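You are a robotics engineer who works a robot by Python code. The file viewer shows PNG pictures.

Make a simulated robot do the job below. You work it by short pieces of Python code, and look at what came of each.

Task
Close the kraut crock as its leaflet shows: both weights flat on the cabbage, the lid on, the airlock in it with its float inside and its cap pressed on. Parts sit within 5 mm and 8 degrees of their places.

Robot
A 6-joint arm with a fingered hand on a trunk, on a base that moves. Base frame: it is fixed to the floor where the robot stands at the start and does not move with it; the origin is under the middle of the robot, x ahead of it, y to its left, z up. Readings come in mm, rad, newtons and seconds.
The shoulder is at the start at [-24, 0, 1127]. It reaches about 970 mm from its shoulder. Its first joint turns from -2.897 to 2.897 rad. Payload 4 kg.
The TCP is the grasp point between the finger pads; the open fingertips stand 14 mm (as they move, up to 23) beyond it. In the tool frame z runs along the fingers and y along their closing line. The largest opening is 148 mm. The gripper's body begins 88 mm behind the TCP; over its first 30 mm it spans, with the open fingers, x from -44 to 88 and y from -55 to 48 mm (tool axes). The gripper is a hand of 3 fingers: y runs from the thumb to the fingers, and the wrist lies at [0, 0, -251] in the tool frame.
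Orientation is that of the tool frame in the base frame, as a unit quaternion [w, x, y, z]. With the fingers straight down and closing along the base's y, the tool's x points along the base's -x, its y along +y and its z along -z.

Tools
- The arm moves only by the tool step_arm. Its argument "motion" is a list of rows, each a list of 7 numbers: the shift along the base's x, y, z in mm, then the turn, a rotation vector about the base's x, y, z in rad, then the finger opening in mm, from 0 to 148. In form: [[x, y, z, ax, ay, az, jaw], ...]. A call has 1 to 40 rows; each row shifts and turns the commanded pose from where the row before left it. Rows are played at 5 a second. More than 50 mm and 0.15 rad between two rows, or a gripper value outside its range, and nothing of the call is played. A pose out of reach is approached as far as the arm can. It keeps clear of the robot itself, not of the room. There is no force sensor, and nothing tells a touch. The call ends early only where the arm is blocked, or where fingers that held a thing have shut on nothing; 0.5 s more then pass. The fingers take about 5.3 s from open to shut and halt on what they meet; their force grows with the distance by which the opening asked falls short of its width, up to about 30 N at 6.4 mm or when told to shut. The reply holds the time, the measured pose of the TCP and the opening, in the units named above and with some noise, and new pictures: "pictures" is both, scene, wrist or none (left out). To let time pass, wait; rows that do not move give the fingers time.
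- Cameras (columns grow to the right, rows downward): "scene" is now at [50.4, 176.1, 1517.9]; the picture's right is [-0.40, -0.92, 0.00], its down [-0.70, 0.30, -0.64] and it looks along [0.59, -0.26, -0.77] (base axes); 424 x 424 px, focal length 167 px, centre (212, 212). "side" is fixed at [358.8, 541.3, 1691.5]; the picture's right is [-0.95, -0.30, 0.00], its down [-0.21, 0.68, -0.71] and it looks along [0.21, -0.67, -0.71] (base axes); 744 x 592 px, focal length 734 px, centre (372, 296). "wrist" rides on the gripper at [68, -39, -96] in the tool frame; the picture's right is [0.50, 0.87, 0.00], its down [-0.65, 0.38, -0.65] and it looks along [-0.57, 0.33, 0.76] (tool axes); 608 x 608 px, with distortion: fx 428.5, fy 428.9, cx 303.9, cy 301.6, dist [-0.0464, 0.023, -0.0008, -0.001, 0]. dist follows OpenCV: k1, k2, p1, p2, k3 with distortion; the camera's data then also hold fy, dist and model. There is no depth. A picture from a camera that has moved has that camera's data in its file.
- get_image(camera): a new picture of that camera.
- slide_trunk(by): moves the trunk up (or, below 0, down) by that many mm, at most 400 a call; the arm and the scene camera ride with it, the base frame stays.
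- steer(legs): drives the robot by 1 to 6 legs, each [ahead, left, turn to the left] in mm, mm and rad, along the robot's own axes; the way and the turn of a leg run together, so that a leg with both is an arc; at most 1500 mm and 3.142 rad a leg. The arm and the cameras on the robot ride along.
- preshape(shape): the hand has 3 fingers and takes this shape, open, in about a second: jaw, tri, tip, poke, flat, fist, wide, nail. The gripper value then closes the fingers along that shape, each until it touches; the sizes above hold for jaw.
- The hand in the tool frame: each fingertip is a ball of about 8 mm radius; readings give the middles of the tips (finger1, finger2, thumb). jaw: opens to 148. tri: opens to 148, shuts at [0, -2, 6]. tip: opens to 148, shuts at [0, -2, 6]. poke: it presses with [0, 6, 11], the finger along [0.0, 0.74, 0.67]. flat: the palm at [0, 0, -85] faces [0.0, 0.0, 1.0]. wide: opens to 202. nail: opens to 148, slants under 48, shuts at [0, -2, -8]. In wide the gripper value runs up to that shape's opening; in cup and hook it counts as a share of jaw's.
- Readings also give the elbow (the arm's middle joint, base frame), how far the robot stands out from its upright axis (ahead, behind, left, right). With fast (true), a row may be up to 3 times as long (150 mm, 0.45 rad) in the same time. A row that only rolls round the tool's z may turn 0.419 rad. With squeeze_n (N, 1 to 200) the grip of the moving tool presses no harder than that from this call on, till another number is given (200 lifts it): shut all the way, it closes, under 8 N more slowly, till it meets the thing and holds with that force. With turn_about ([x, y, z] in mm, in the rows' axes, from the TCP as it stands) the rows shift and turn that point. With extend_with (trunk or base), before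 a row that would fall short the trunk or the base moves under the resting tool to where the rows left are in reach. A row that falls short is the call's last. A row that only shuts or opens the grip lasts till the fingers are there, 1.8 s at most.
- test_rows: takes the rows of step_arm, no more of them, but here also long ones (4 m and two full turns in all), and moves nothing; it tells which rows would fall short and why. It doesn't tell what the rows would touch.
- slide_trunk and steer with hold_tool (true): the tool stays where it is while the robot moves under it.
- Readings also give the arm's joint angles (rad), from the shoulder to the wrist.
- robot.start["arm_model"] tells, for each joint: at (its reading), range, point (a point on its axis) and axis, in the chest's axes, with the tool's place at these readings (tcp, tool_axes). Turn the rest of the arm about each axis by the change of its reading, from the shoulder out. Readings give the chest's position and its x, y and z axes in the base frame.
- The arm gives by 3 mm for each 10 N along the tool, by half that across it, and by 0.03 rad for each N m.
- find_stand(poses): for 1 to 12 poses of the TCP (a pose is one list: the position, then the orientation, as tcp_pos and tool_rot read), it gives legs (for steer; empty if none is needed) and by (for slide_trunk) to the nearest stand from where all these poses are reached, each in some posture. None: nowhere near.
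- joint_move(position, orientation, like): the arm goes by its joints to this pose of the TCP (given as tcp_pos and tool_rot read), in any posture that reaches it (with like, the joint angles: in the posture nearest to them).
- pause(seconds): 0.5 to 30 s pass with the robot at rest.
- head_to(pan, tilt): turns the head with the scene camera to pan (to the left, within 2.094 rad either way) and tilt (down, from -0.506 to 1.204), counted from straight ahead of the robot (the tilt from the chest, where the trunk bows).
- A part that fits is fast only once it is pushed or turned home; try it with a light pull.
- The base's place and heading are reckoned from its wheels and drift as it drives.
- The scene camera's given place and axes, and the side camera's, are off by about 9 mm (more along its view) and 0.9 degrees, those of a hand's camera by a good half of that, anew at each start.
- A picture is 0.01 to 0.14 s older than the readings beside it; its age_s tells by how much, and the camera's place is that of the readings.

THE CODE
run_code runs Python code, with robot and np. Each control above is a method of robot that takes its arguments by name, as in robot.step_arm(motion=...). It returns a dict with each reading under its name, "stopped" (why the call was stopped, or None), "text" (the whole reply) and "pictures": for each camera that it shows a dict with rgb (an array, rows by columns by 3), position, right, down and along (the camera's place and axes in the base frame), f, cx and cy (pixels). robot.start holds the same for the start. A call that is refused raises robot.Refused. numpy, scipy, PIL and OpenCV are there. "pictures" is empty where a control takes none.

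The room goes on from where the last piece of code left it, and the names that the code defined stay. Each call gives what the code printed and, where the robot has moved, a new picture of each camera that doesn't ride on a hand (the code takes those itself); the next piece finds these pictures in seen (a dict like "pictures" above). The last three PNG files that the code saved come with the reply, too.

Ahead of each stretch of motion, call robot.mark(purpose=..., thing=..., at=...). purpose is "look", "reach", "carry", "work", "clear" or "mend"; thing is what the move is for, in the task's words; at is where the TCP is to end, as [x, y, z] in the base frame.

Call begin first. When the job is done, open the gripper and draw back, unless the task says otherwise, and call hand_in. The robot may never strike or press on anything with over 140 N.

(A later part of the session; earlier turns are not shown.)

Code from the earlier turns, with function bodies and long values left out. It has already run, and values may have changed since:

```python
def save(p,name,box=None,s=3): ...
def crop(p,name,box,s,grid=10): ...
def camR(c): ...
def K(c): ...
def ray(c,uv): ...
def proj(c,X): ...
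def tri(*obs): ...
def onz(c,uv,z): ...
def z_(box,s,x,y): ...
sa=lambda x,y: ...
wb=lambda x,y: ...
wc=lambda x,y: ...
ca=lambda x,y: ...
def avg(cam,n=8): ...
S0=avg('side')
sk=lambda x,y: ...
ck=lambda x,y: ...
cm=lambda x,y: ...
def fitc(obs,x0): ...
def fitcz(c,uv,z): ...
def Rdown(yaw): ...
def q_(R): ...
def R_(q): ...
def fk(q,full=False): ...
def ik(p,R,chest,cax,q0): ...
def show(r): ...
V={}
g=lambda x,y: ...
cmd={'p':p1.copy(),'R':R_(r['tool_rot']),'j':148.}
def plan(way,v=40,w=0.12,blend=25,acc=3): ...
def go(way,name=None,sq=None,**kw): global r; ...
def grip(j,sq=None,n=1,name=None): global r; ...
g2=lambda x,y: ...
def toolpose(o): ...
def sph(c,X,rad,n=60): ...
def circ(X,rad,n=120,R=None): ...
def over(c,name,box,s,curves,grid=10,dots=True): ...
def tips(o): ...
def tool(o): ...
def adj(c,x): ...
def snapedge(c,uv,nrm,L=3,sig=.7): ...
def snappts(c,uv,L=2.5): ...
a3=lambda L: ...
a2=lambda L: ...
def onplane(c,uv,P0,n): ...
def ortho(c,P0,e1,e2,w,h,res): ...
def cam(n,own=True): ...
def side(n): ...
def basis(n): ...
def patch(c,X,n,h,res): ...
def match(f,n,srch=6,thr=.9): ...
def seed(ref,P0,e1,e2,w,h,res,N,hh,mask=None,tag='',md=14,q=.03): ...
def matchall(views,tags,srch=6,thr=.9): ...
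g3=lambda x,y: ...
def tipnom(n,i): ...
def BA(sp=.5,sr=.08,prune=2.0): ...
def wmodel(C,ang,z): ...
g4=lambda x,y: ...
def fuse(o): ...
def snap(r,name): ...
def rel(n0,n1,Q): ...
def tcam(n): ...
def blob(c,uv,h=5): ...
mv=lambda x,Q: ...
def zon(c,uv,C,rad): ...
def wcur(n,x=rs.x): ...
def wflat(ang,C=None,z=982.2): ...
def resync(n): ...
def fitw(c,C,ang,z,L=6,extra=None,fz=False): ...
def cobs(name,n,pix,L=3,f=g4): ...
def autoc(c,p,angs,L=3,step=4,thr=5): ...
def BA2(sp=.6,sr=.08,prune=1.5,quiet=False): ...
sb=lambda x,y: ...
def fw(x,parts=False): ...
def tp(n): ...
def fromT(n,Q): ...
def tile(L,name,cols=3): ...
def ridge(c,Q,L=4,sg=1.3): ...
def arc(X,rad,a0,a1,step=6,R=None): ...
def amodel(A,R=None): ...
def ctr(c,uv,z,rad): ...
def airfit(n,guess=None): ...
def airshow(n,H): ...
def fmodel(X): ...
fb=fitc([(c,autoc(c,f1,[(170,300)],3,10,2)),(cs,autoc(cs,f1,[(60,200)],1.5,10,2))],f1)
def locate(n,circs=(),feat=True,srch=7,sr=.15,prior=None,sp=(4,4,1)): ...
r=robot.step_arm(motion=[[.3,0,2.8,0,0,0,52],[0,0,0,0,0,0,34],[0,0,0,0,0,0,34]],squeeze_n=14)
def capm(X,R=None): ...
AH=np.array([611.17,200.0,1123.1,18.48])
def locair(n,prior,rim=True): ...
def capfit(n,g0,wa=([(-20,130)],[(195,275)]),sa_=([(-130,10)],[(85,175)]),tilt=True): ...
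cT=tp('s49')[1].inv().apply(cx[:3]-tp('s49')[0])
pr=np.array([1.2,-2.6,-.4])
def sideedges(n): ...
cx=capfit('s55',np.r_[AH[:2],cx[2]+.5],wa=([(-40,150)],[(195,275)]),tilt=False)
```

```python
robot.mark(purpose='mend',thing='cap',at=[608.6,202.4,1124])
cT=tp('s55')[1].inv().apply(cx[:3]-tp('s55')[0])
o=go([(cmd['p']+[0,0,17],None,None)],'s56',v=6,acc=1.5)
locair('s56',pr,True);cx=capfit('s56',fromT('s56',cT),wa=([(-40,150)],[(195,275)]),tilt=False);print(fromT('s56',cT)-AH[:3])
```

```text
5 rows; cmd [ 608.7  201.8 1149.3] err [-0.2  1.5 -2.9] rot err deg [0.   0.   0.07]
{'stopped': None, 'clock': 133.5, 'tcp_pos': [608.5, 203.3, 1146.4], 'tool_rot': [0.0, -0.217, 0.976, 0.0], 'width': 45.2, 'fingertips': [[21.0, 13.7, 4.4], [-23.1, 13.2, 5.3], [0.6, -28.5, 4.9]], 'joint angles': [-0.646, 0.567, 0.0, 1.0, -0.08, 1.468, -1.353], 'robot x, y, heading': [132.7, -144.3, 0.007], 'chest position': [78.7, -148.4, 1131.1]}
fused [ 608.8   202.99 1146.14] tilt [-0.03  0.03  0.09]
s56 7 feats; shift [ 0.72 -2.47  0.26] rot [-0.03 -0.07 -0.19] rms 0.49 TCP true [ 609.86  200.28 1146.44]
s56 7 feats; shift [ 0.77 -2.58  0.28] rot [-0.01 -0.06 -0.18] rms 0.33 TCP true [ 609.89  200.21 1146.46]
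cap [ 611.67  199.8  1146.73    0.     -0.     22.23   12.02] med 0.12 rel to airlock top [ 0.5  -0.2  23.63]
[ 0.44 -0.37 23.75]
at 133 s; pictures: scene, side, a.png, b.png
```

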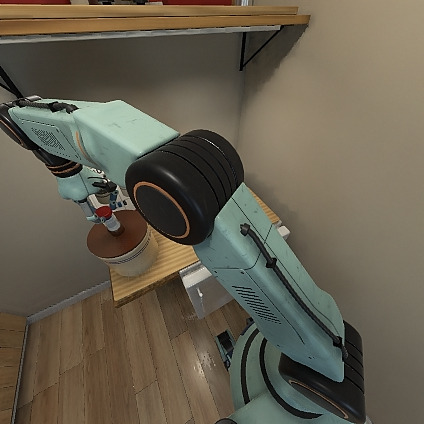

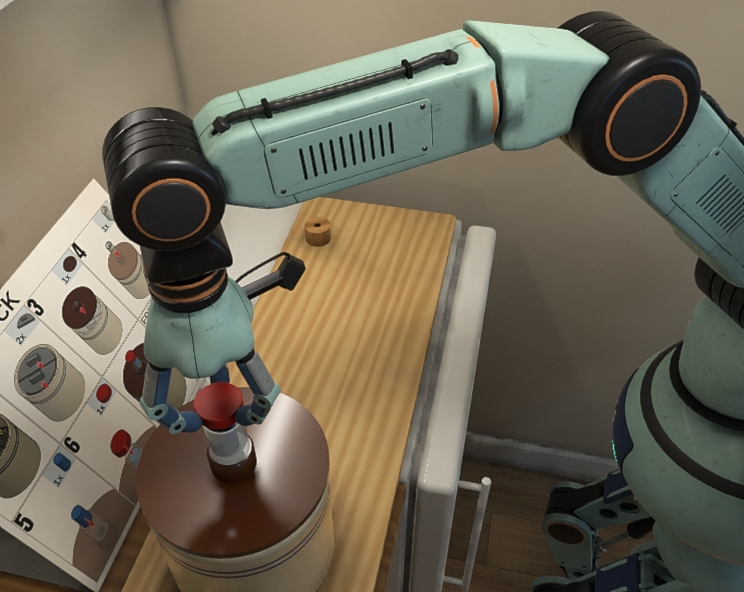

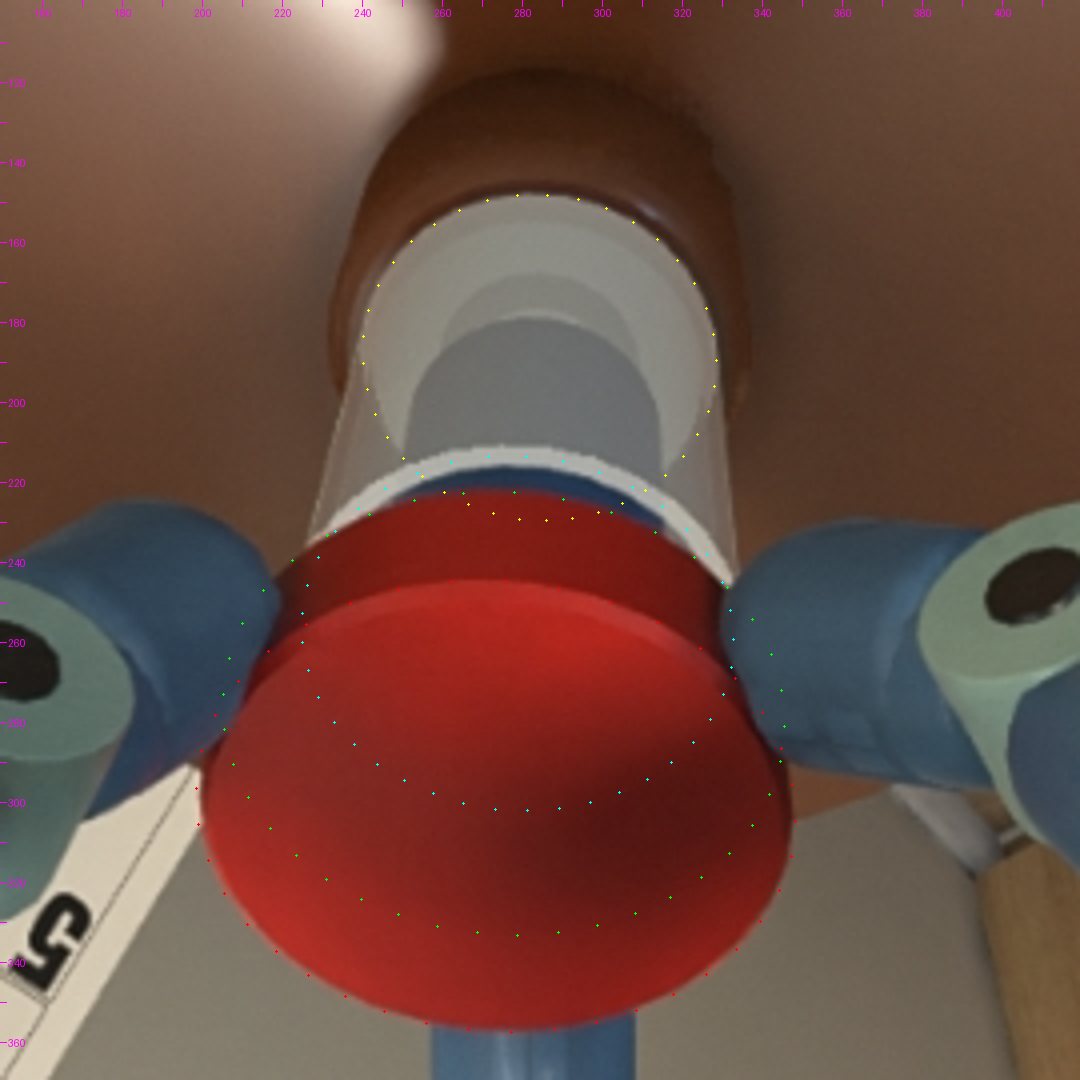

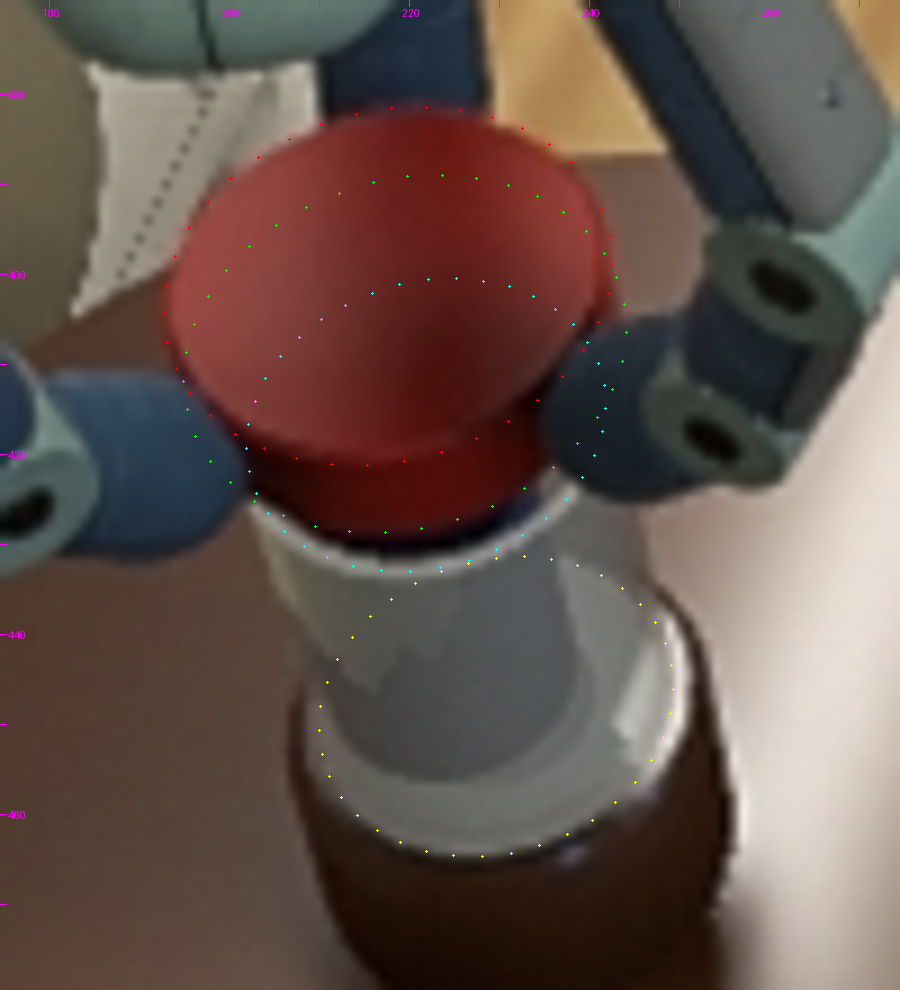

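```python
import io,contextlib
robot.mark(purpose='work',thing='cap',at=[608.6,202.4,1124])
def state(n,gz=None):
    with contextlib.redirect_stdout(io.StringIO()):
        locair(n,pr,False);g0=fromT(n,cT);x=capfit(n,np.r_[AH[:2],max(g0[2],1126.5) if gz is None else gz],wa=([(-40,150)],[(195,275)]),tilt=False)
    print('>>',n,'cmd z',cmd['p'][2].round(1),'give',(tp(n)[0][2]-cmd['p'][2]).round(2),'cap',x[:3]-AH[:3],'in hand',x[:3]-g0,'side',sideedges(n));return x
for i,(z,sq,v) in enumerate([(1128.8,20,4),(1126,20,2),(1122,24,2),(1113.5,28,2.5)]):
    n='s%d'%(57+i)
    with contextlib.redirect_stdout(io.StringIO()):o=go([((608.7,201.9,z),None,None)],n,sq=sq,v=v,acc=1)
    cx=state(n)
    if r['stopped'] or cx[2]-AH[2]>7:print(r['text']);break
```

```text
>> s57 cmd z 1128.8 give -1.67 cap [-0.44  0.23  5.03] in hand [-0.09  0.17  0.62] side [441.   394.62 197.62 246.12 464.62 557.88]
>> s58 cmd z 1126.0 give 0.31 cap [-0.26  0.16  4.56] in hand [-0.18  0.28  0.97] side [441.25 394.62 197.62 246.12 464.62 557.88]
>> s59 cmd z 1122.0 give 3.41 cap [-0.2   0.07  4.22] in hand [0.02 0.36 1.52] side [441.25 394.88 197.62 246.25 464.62 557.88]
>> s60 cmd z 1113.5 give 9.88 cap [-0.15 -0.15  3.31] in hand [0.06 0.5  2.63] side [441.5  395.12 198.   246.38 464.62 557.88]
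at 138 s; pictures: scene, side, a.png, b.png
```

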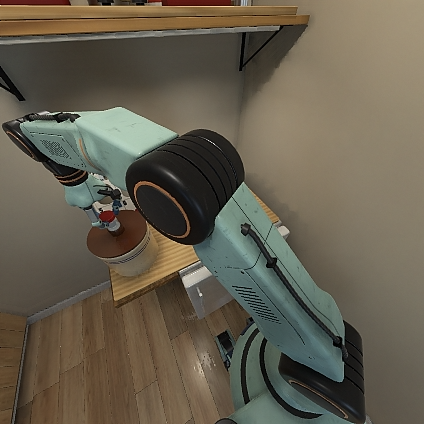

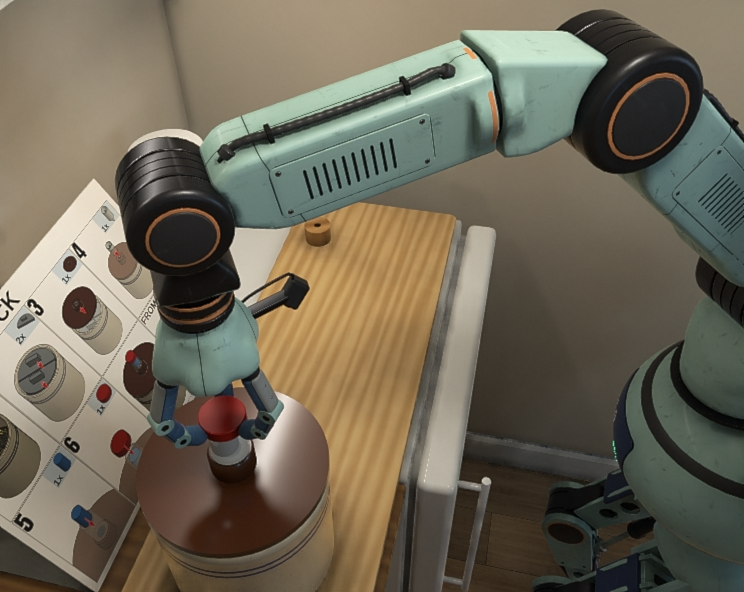

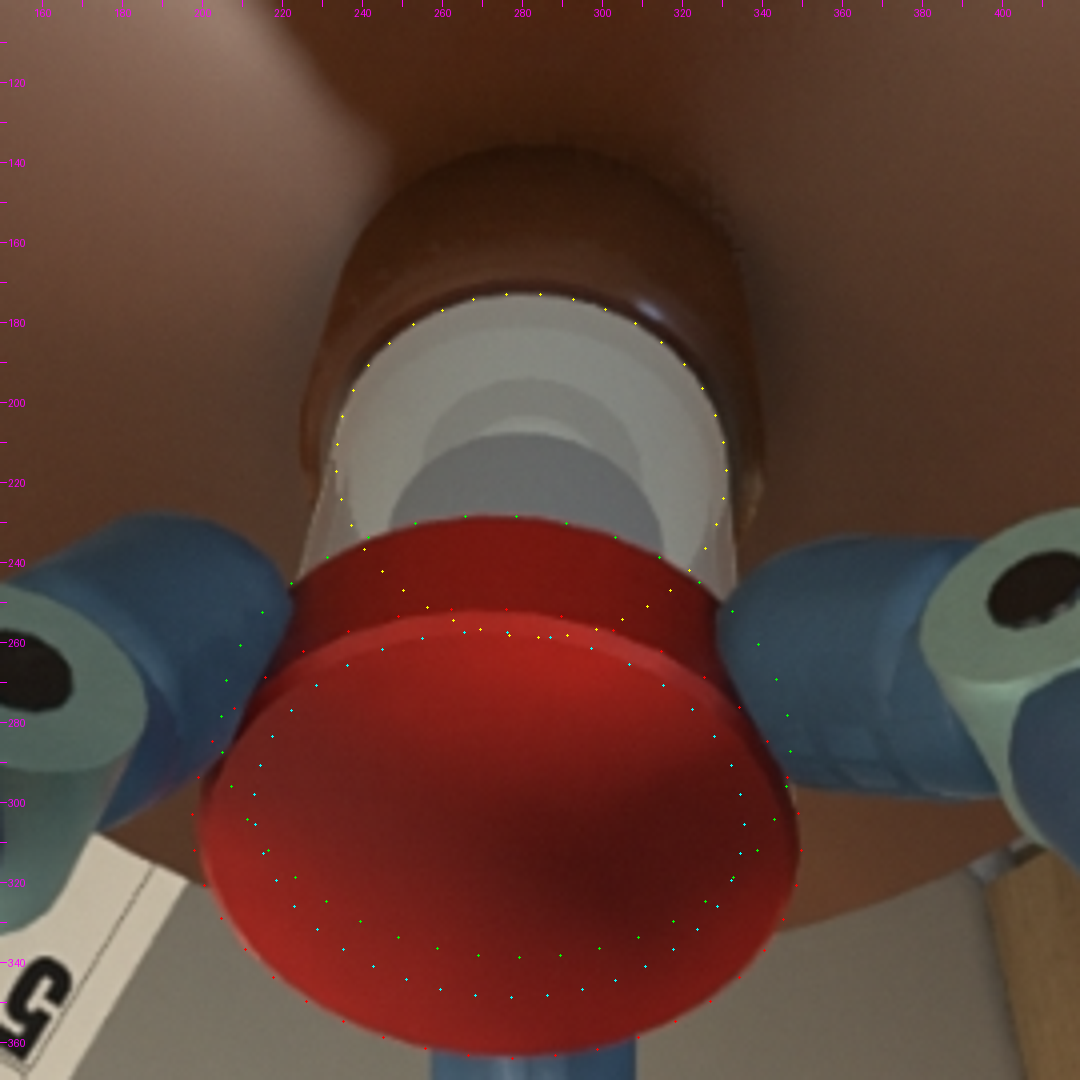

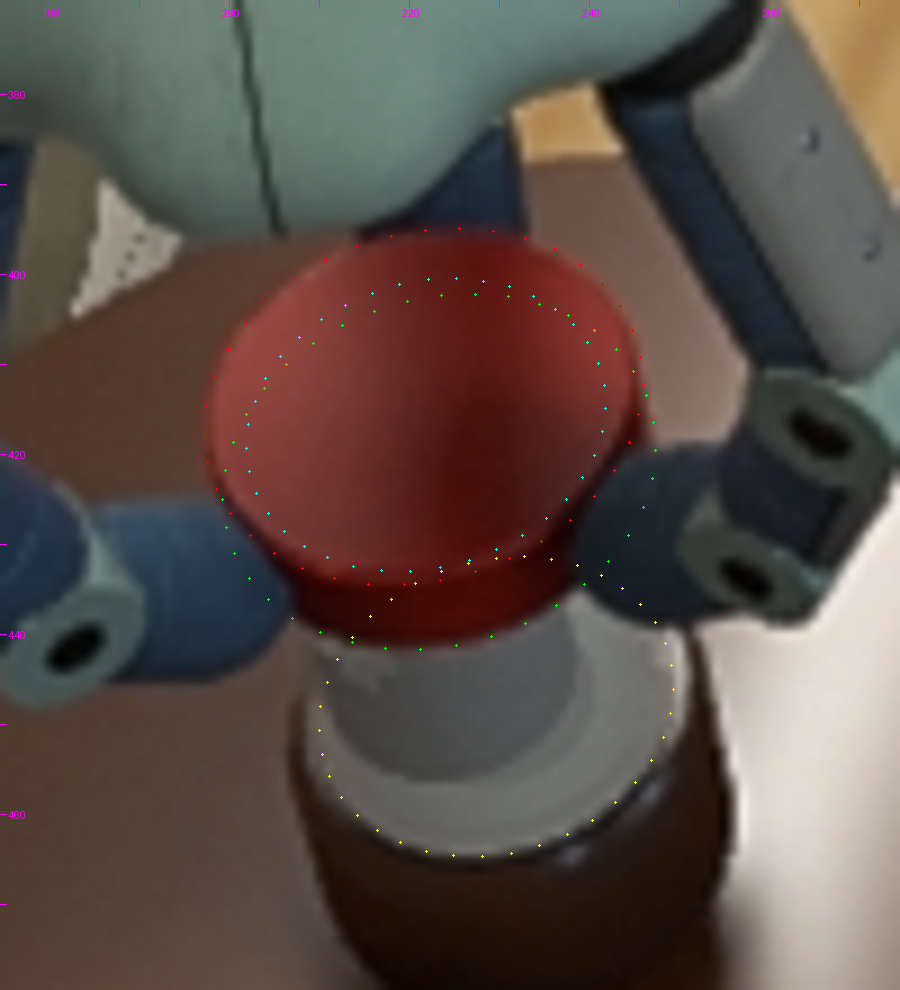

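```python
o=go([((608.7,201.9,1126),None,None,4),((608.7,201.9,1129.3),None,None,1.5)],'s61',sq=14,acc=1.5)
cx=state('s61',1126.6)
```

```text
7 rows; cmd [ 608.7  201.9 1129.3] err [-0.4  0.6 -3.1] rot err deg [-0.14  0.09  0.07]
{'stopped': None, 'clock': 139.9, 'tcp_pos': [608.3, 202.5, 1126.2], 'tool_rot': [-0.001, -0.217, 0.976, -0.001], 'width': 45.0, 'fingertips': [[22.2, 13.4, 4.6], [-22.0, 13.2, 4.6], [-0.5, -29.2, 5.4]], 'joint angles': [-0.642, 0.567, 0.0, 1.059, -0.08, 1.412, -1.351], 'robot x, y, heading': [132.7, -144.3, 0.007], 'chest position': [78.3, -148.2, 1130.8]}
fused [ 608.72  202.85 1125.94] tilt [-0.16  0.06  0.1 ]
>> s61 cmd z 1129.3 give -3.19 cap [-0.1  -0.1   3.39] in hand [ 0.05  0.16 -0.01] side [441.38 395.12 197.62 246.38 464.62 557.88]
at 140 s; pictures: scene, side, a.png, b.png
```

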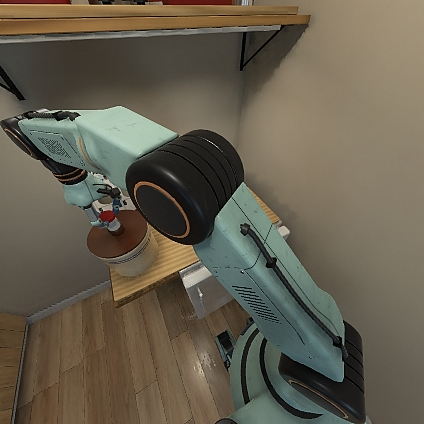

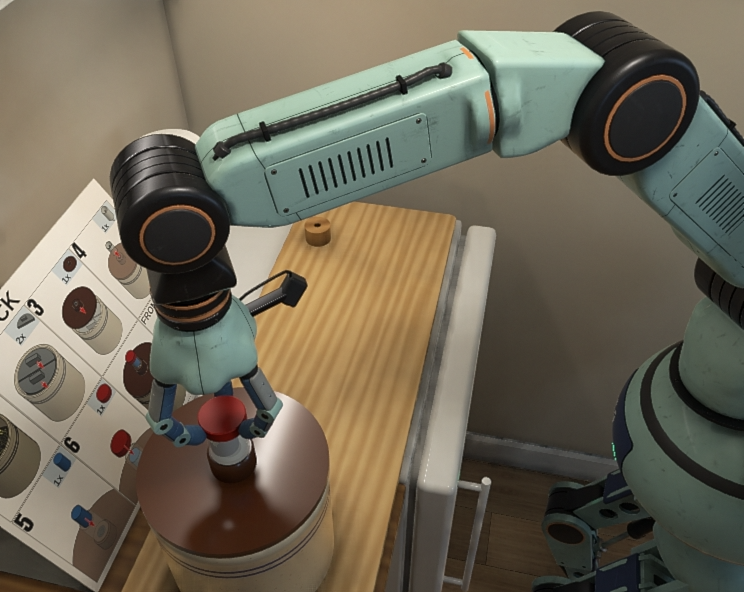

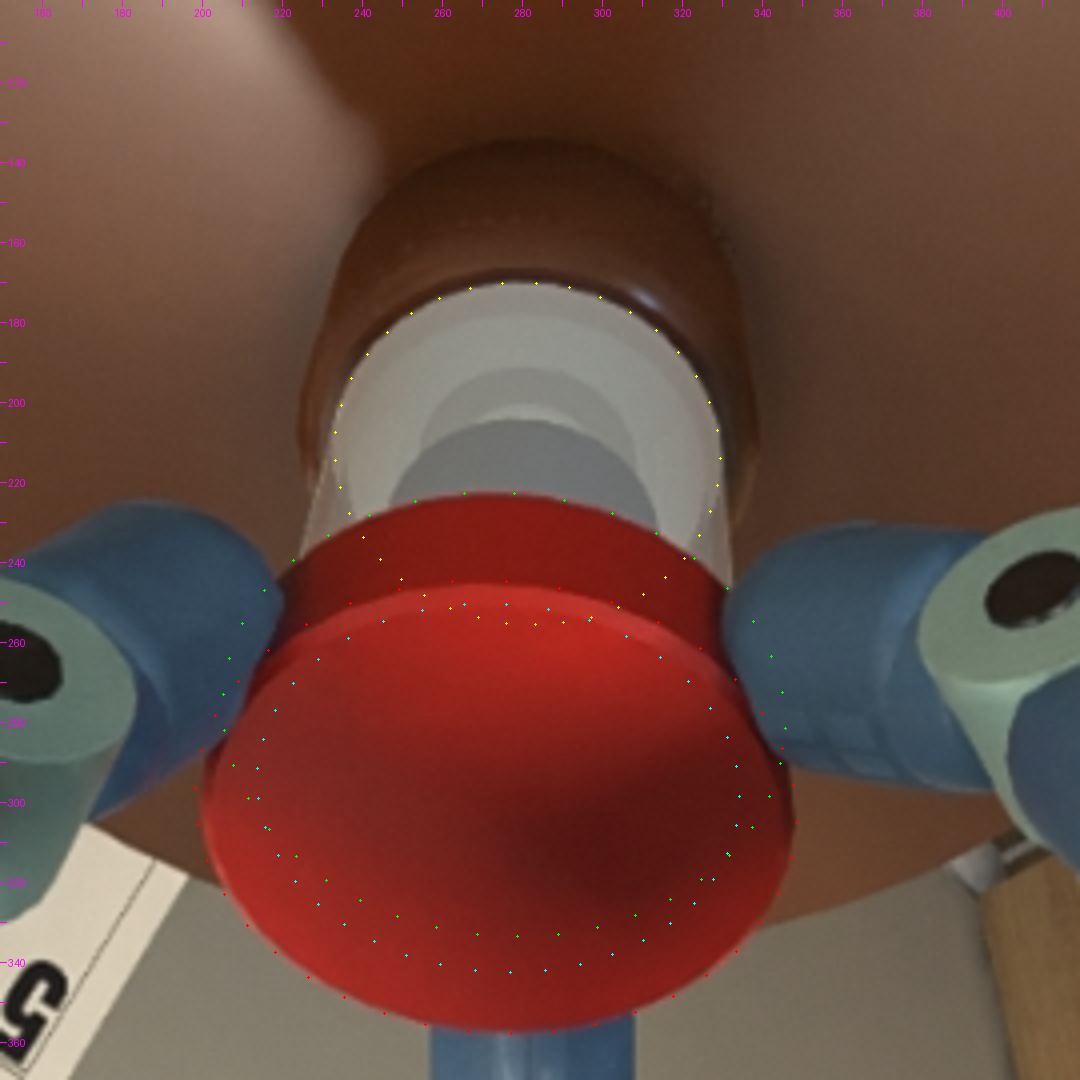

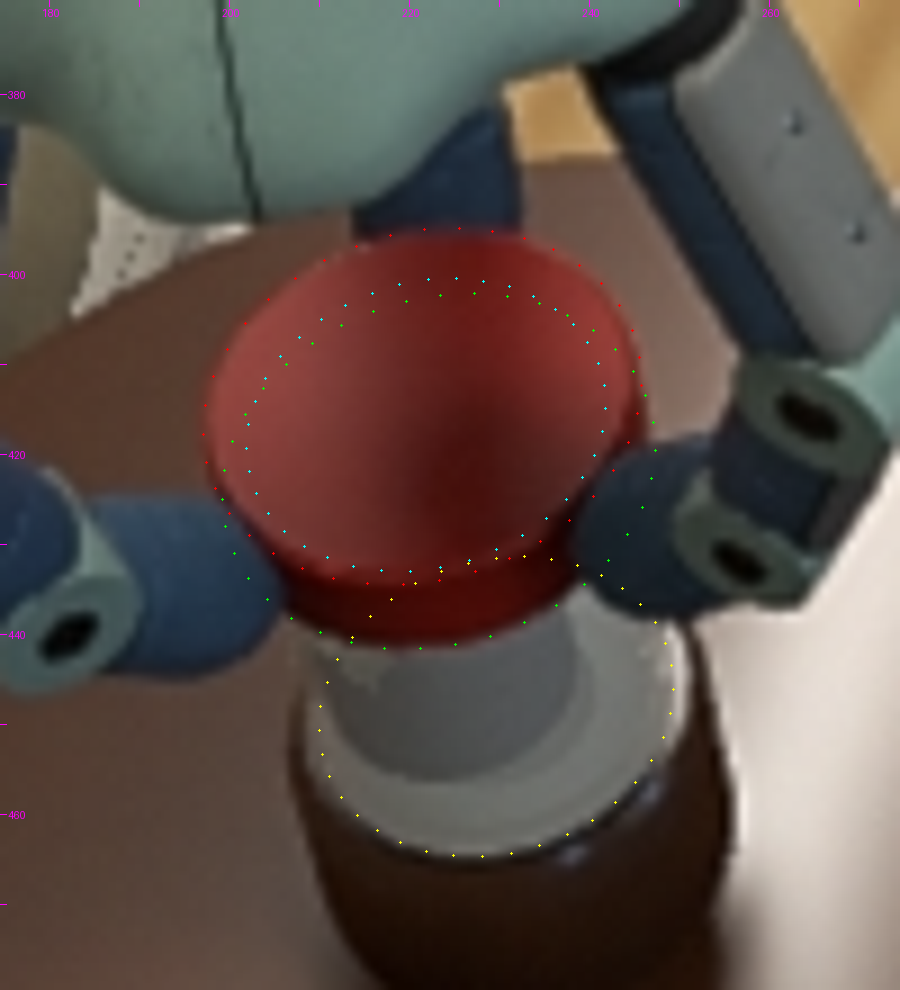

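```python
robot.mark(purpose='clear',thing='cap',at=[470,20,1170])
grip(68)
o=go([((608.7,201.9,1168),None,72)],'s62',v=18,acc=2)
locair('s62',pr,False);cx=capfit('s62',np.r_[AH[:2],1126.5],wa=([(-30,140)],[(175,295)]),sa_=([(-130,10)],[(60,190)]),tilt=False);print(sideedges('s62'))
c=cam('s62');cs=side('s62');f1=fb[0]
fb2=fitc([(c,autoc(c,f1,[(185,285)],3,8,2)),(cs,autoc(cs,f1,[(70,190)],1.5,8,2))],f1);print('float bottom',fb2,fb2[0][:2]-AH[:2])
```

```text
{'stopped': None, 'clock': 141.0, 'tcp_pos': [608.5, 202.8, 1127.2], 'tool_rot': [0.0, -0.217, 0.976, 0.0], 'width': 67.2, 'fingertips': [[35.2, 20.4, 5.6], [-36.3, 21.3, 5.9], [-0.7, -42.5, 5.3]], 'joint angles': [-0.642, 0.567, 0.0, 1.058, -0.08, 1.412, -1.351], 'robot x, y, heading': [132.7, -144.3, 0.007], 'chest position': [78.1, -148.4, 1130.9]}
5 rows; cmd [ 608.7  201.9 1168. ] err [-1.3  1.1 -2.2] rot err deg [0.   0.   0.07]
{'stopped': None, 'clock': 142.3, 'tcp_pos': [607.4, 203.0, 1165.8], 'tool_rot': [0.0, -0.217, 0.976, 0.0], 'width': 71.4, 'fingertips': [[38.1, 21.9, 5.8], [-37.4, 22.2, 6.2], [-0.4, -43.7, 6.4]], 'joint angles': [-0.649, 0.565, 0.0, 0.948, -0.08, 1.522, -1.353], 'robot x, y, heading': [132.7, -144.3, 0.007], 'chest position': [78.1, -148.4, 1130.9]}
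fused [ 607.9   202.82 1166.11] tilt [0.03 0.03 0.06]
s62 8 feats; shift [ 0.48 -1.97 -0.26] rot [-0.13 -0.07 -0.14] rms 0.79 TCP true [ 608.66  200.49 1165.77]
s62 8 feats; shift [ 0.49 -2.06 -0.1 ] rot [-0.11 -0.05 -0.16] rms 0.47 TCP true [ 608.66  200.42 1165.94]
cap [ 611.11  199.92 1126.53   -0.     -0.     22.21   11.54] med 0.06 rel to airlock top [-0.06 -0.08  3.43]
[441.5  395.5  197.62 246.38 464.62 557.88]
float bottom (array([ 613.74,  202.78, 1078.3 ,   12.93]), np.float64(0.26061782092633295)) [2.57 2.78]
at 142 s; pictures: scene, side, a.png, b.png
```

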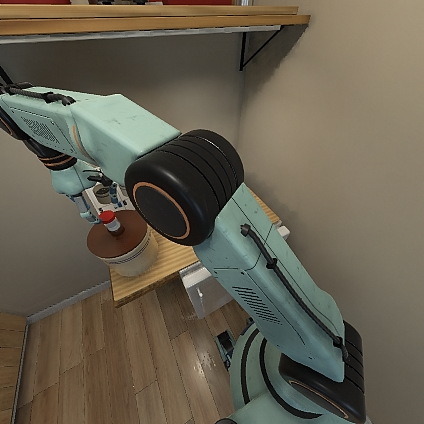

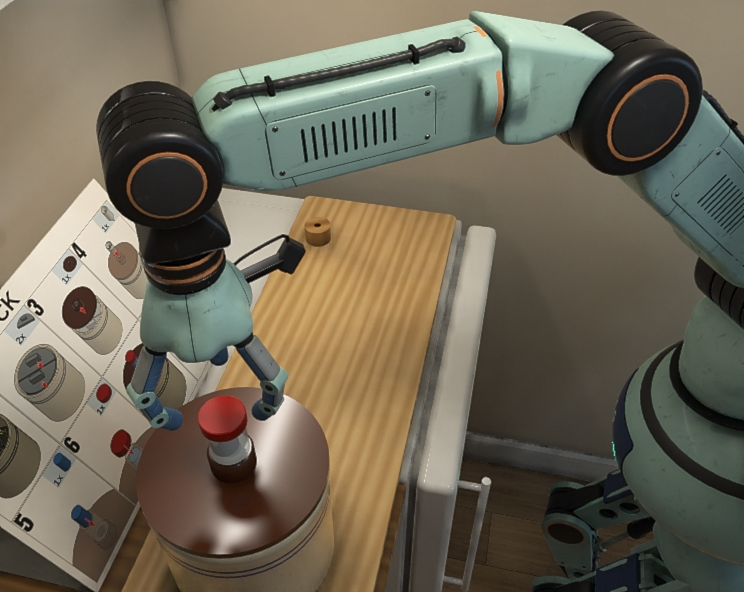

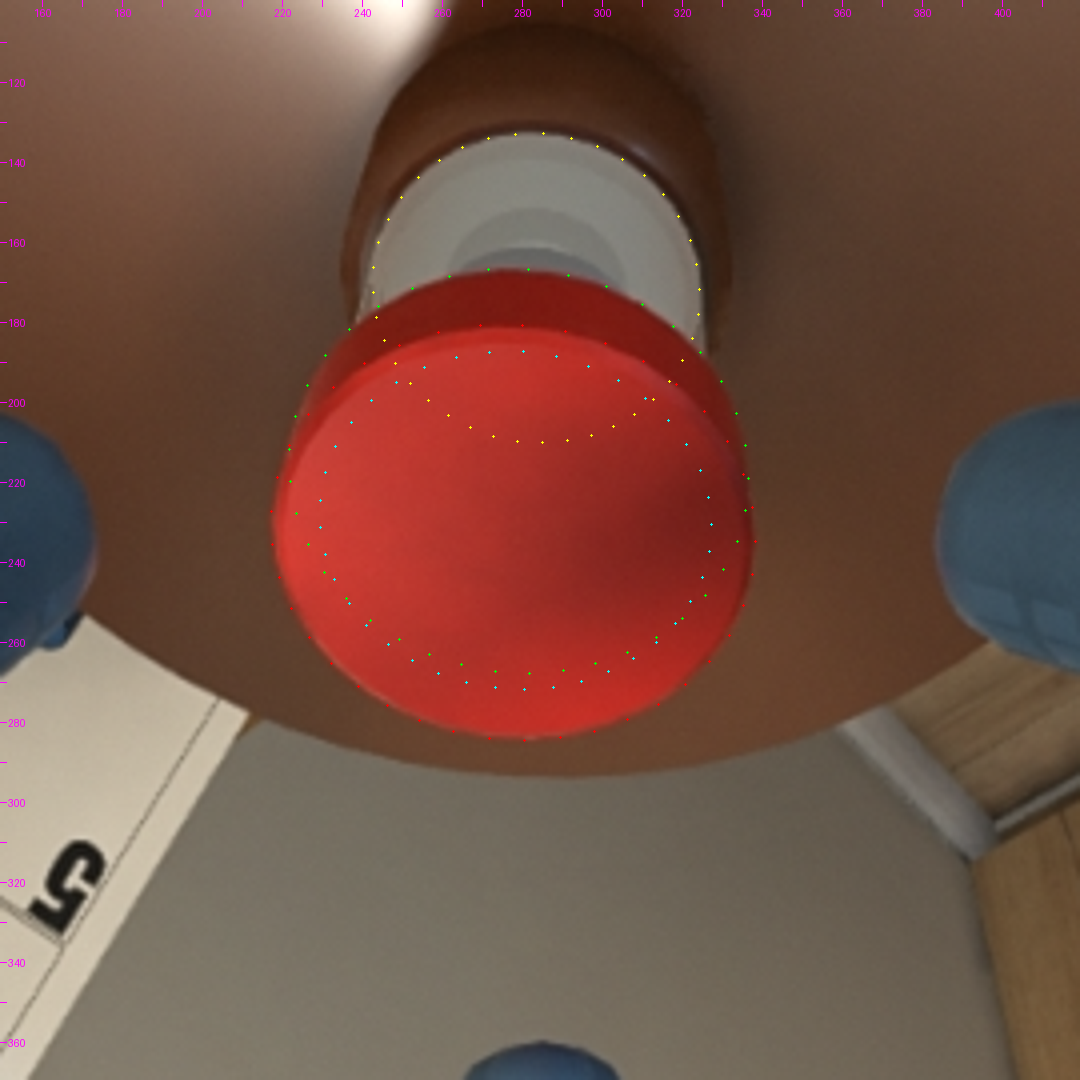

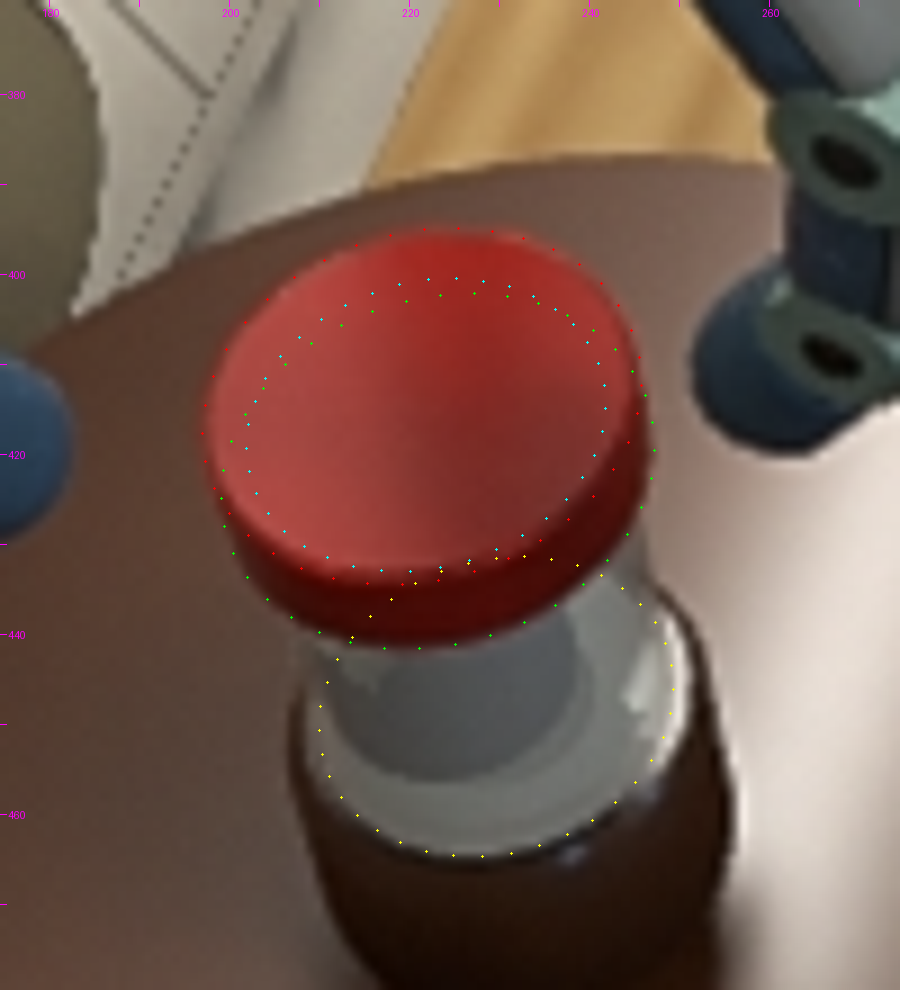

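```python
o=go([((490,20,1172),None,100)],'s63',v=40)
print(sideedges('s63'))
crop(side('s63'),'a.png',(110,350,350,592),4)
D=np.abs(V['s63']['side']['rgb'].astype(int)-S0['rgb']).max(2); save(np.clip(D*4,0,255),'b.png',None,1.3)
save(V['s63']['wrist'],'c.png',None,1.5)
```

```text
9 rows; cmd [ 490.   20. 1172.] err [-0.8  1.  -1.6] rot err deg [ 0.14 -0.09  0.07]
{'stopped': None, 'clock': 144.4, 'tcp_pos': [489.2, 21.0, 1170.4], 'tool_rot': [0.001, -0.217, 0.976, 0.001], 'width': 98.4, 'fingertips': [[49.9, 29.3, 5.8], [-50.6, 29.5, 6.0], [0.8, -58.5, 6.0]], 'joint angles': [-0.454, -0.017, 0.0, 1.792, -0.059, 1.246, -1.532], 'robot x, y, heading': [132.7, -144.3, 0.007], 'chest position': [77.9, -148.5, 1130.9]}
fused [ 489.46   20.26 1171.71] tilt [ 0.11 -0.06  0.03]
[441.5  395.12 197.62 246.5  464.62 557.88]
at 144 s; pictures: scene, side, a.png, b.png, c.png
```

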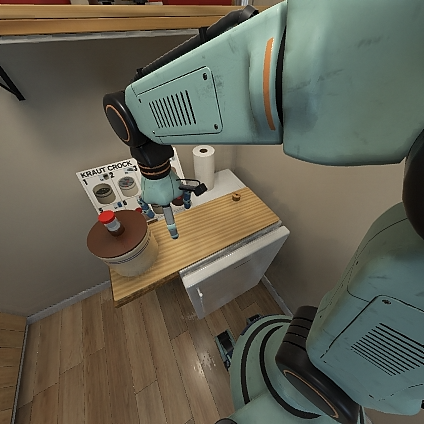

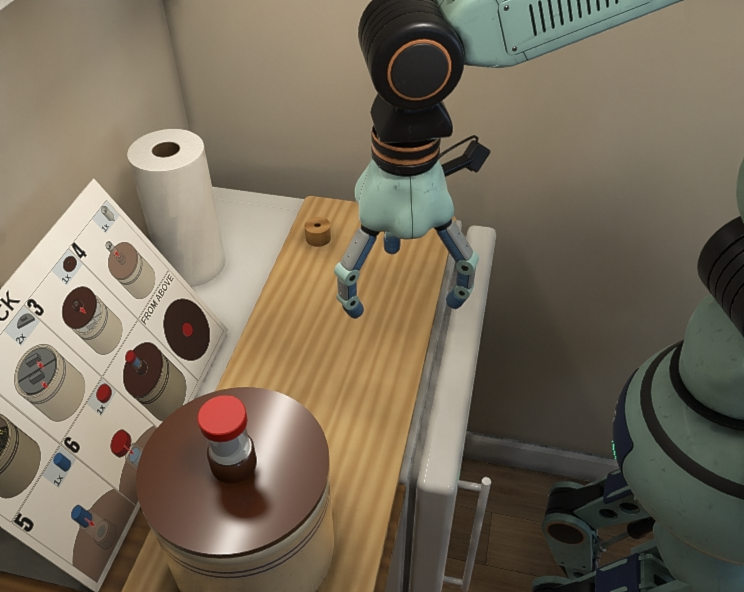

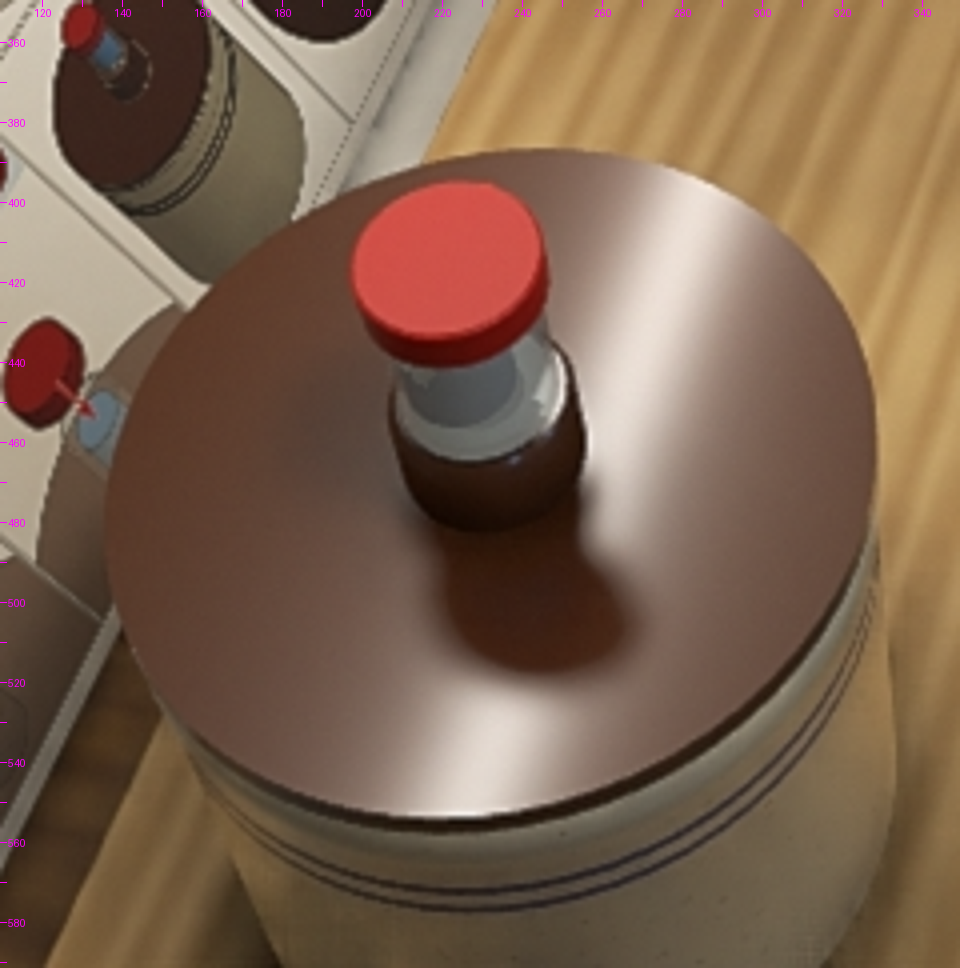

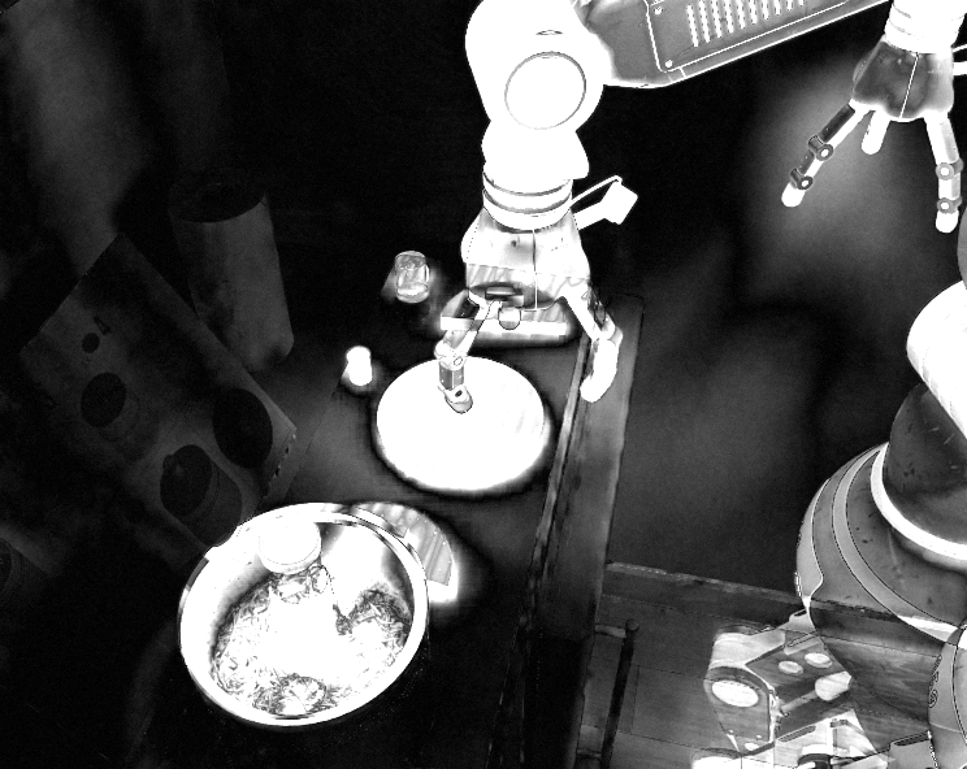

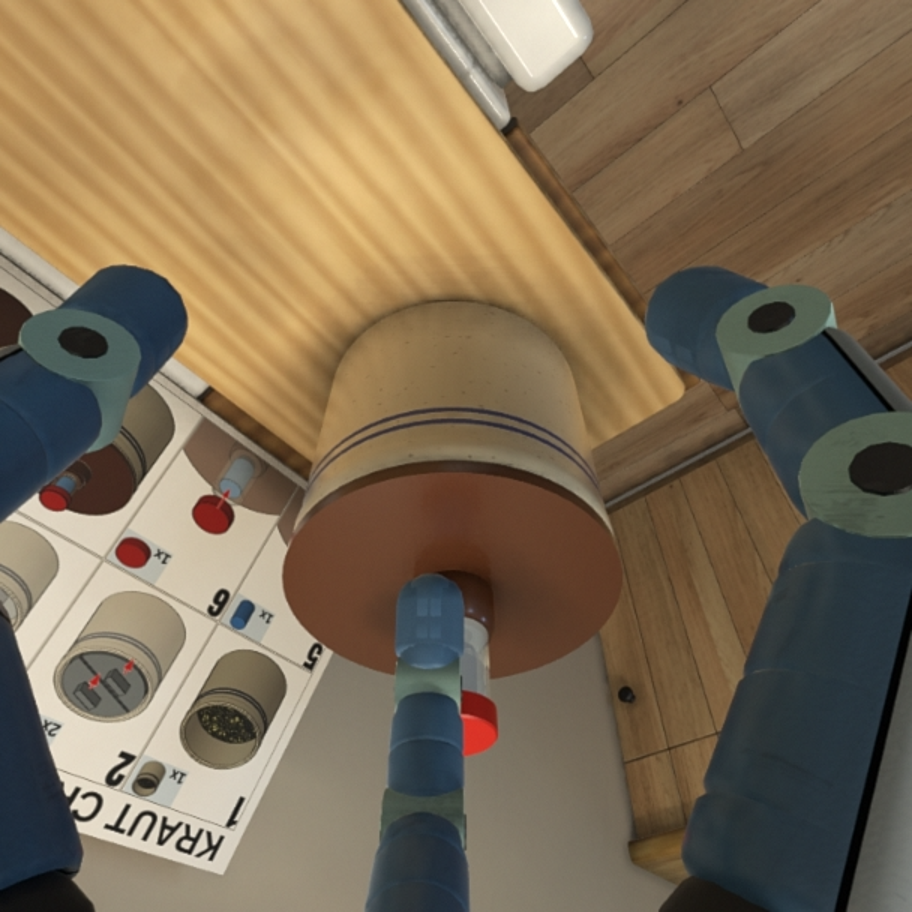

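Request:
hand_in()

```text
Handed in.
```

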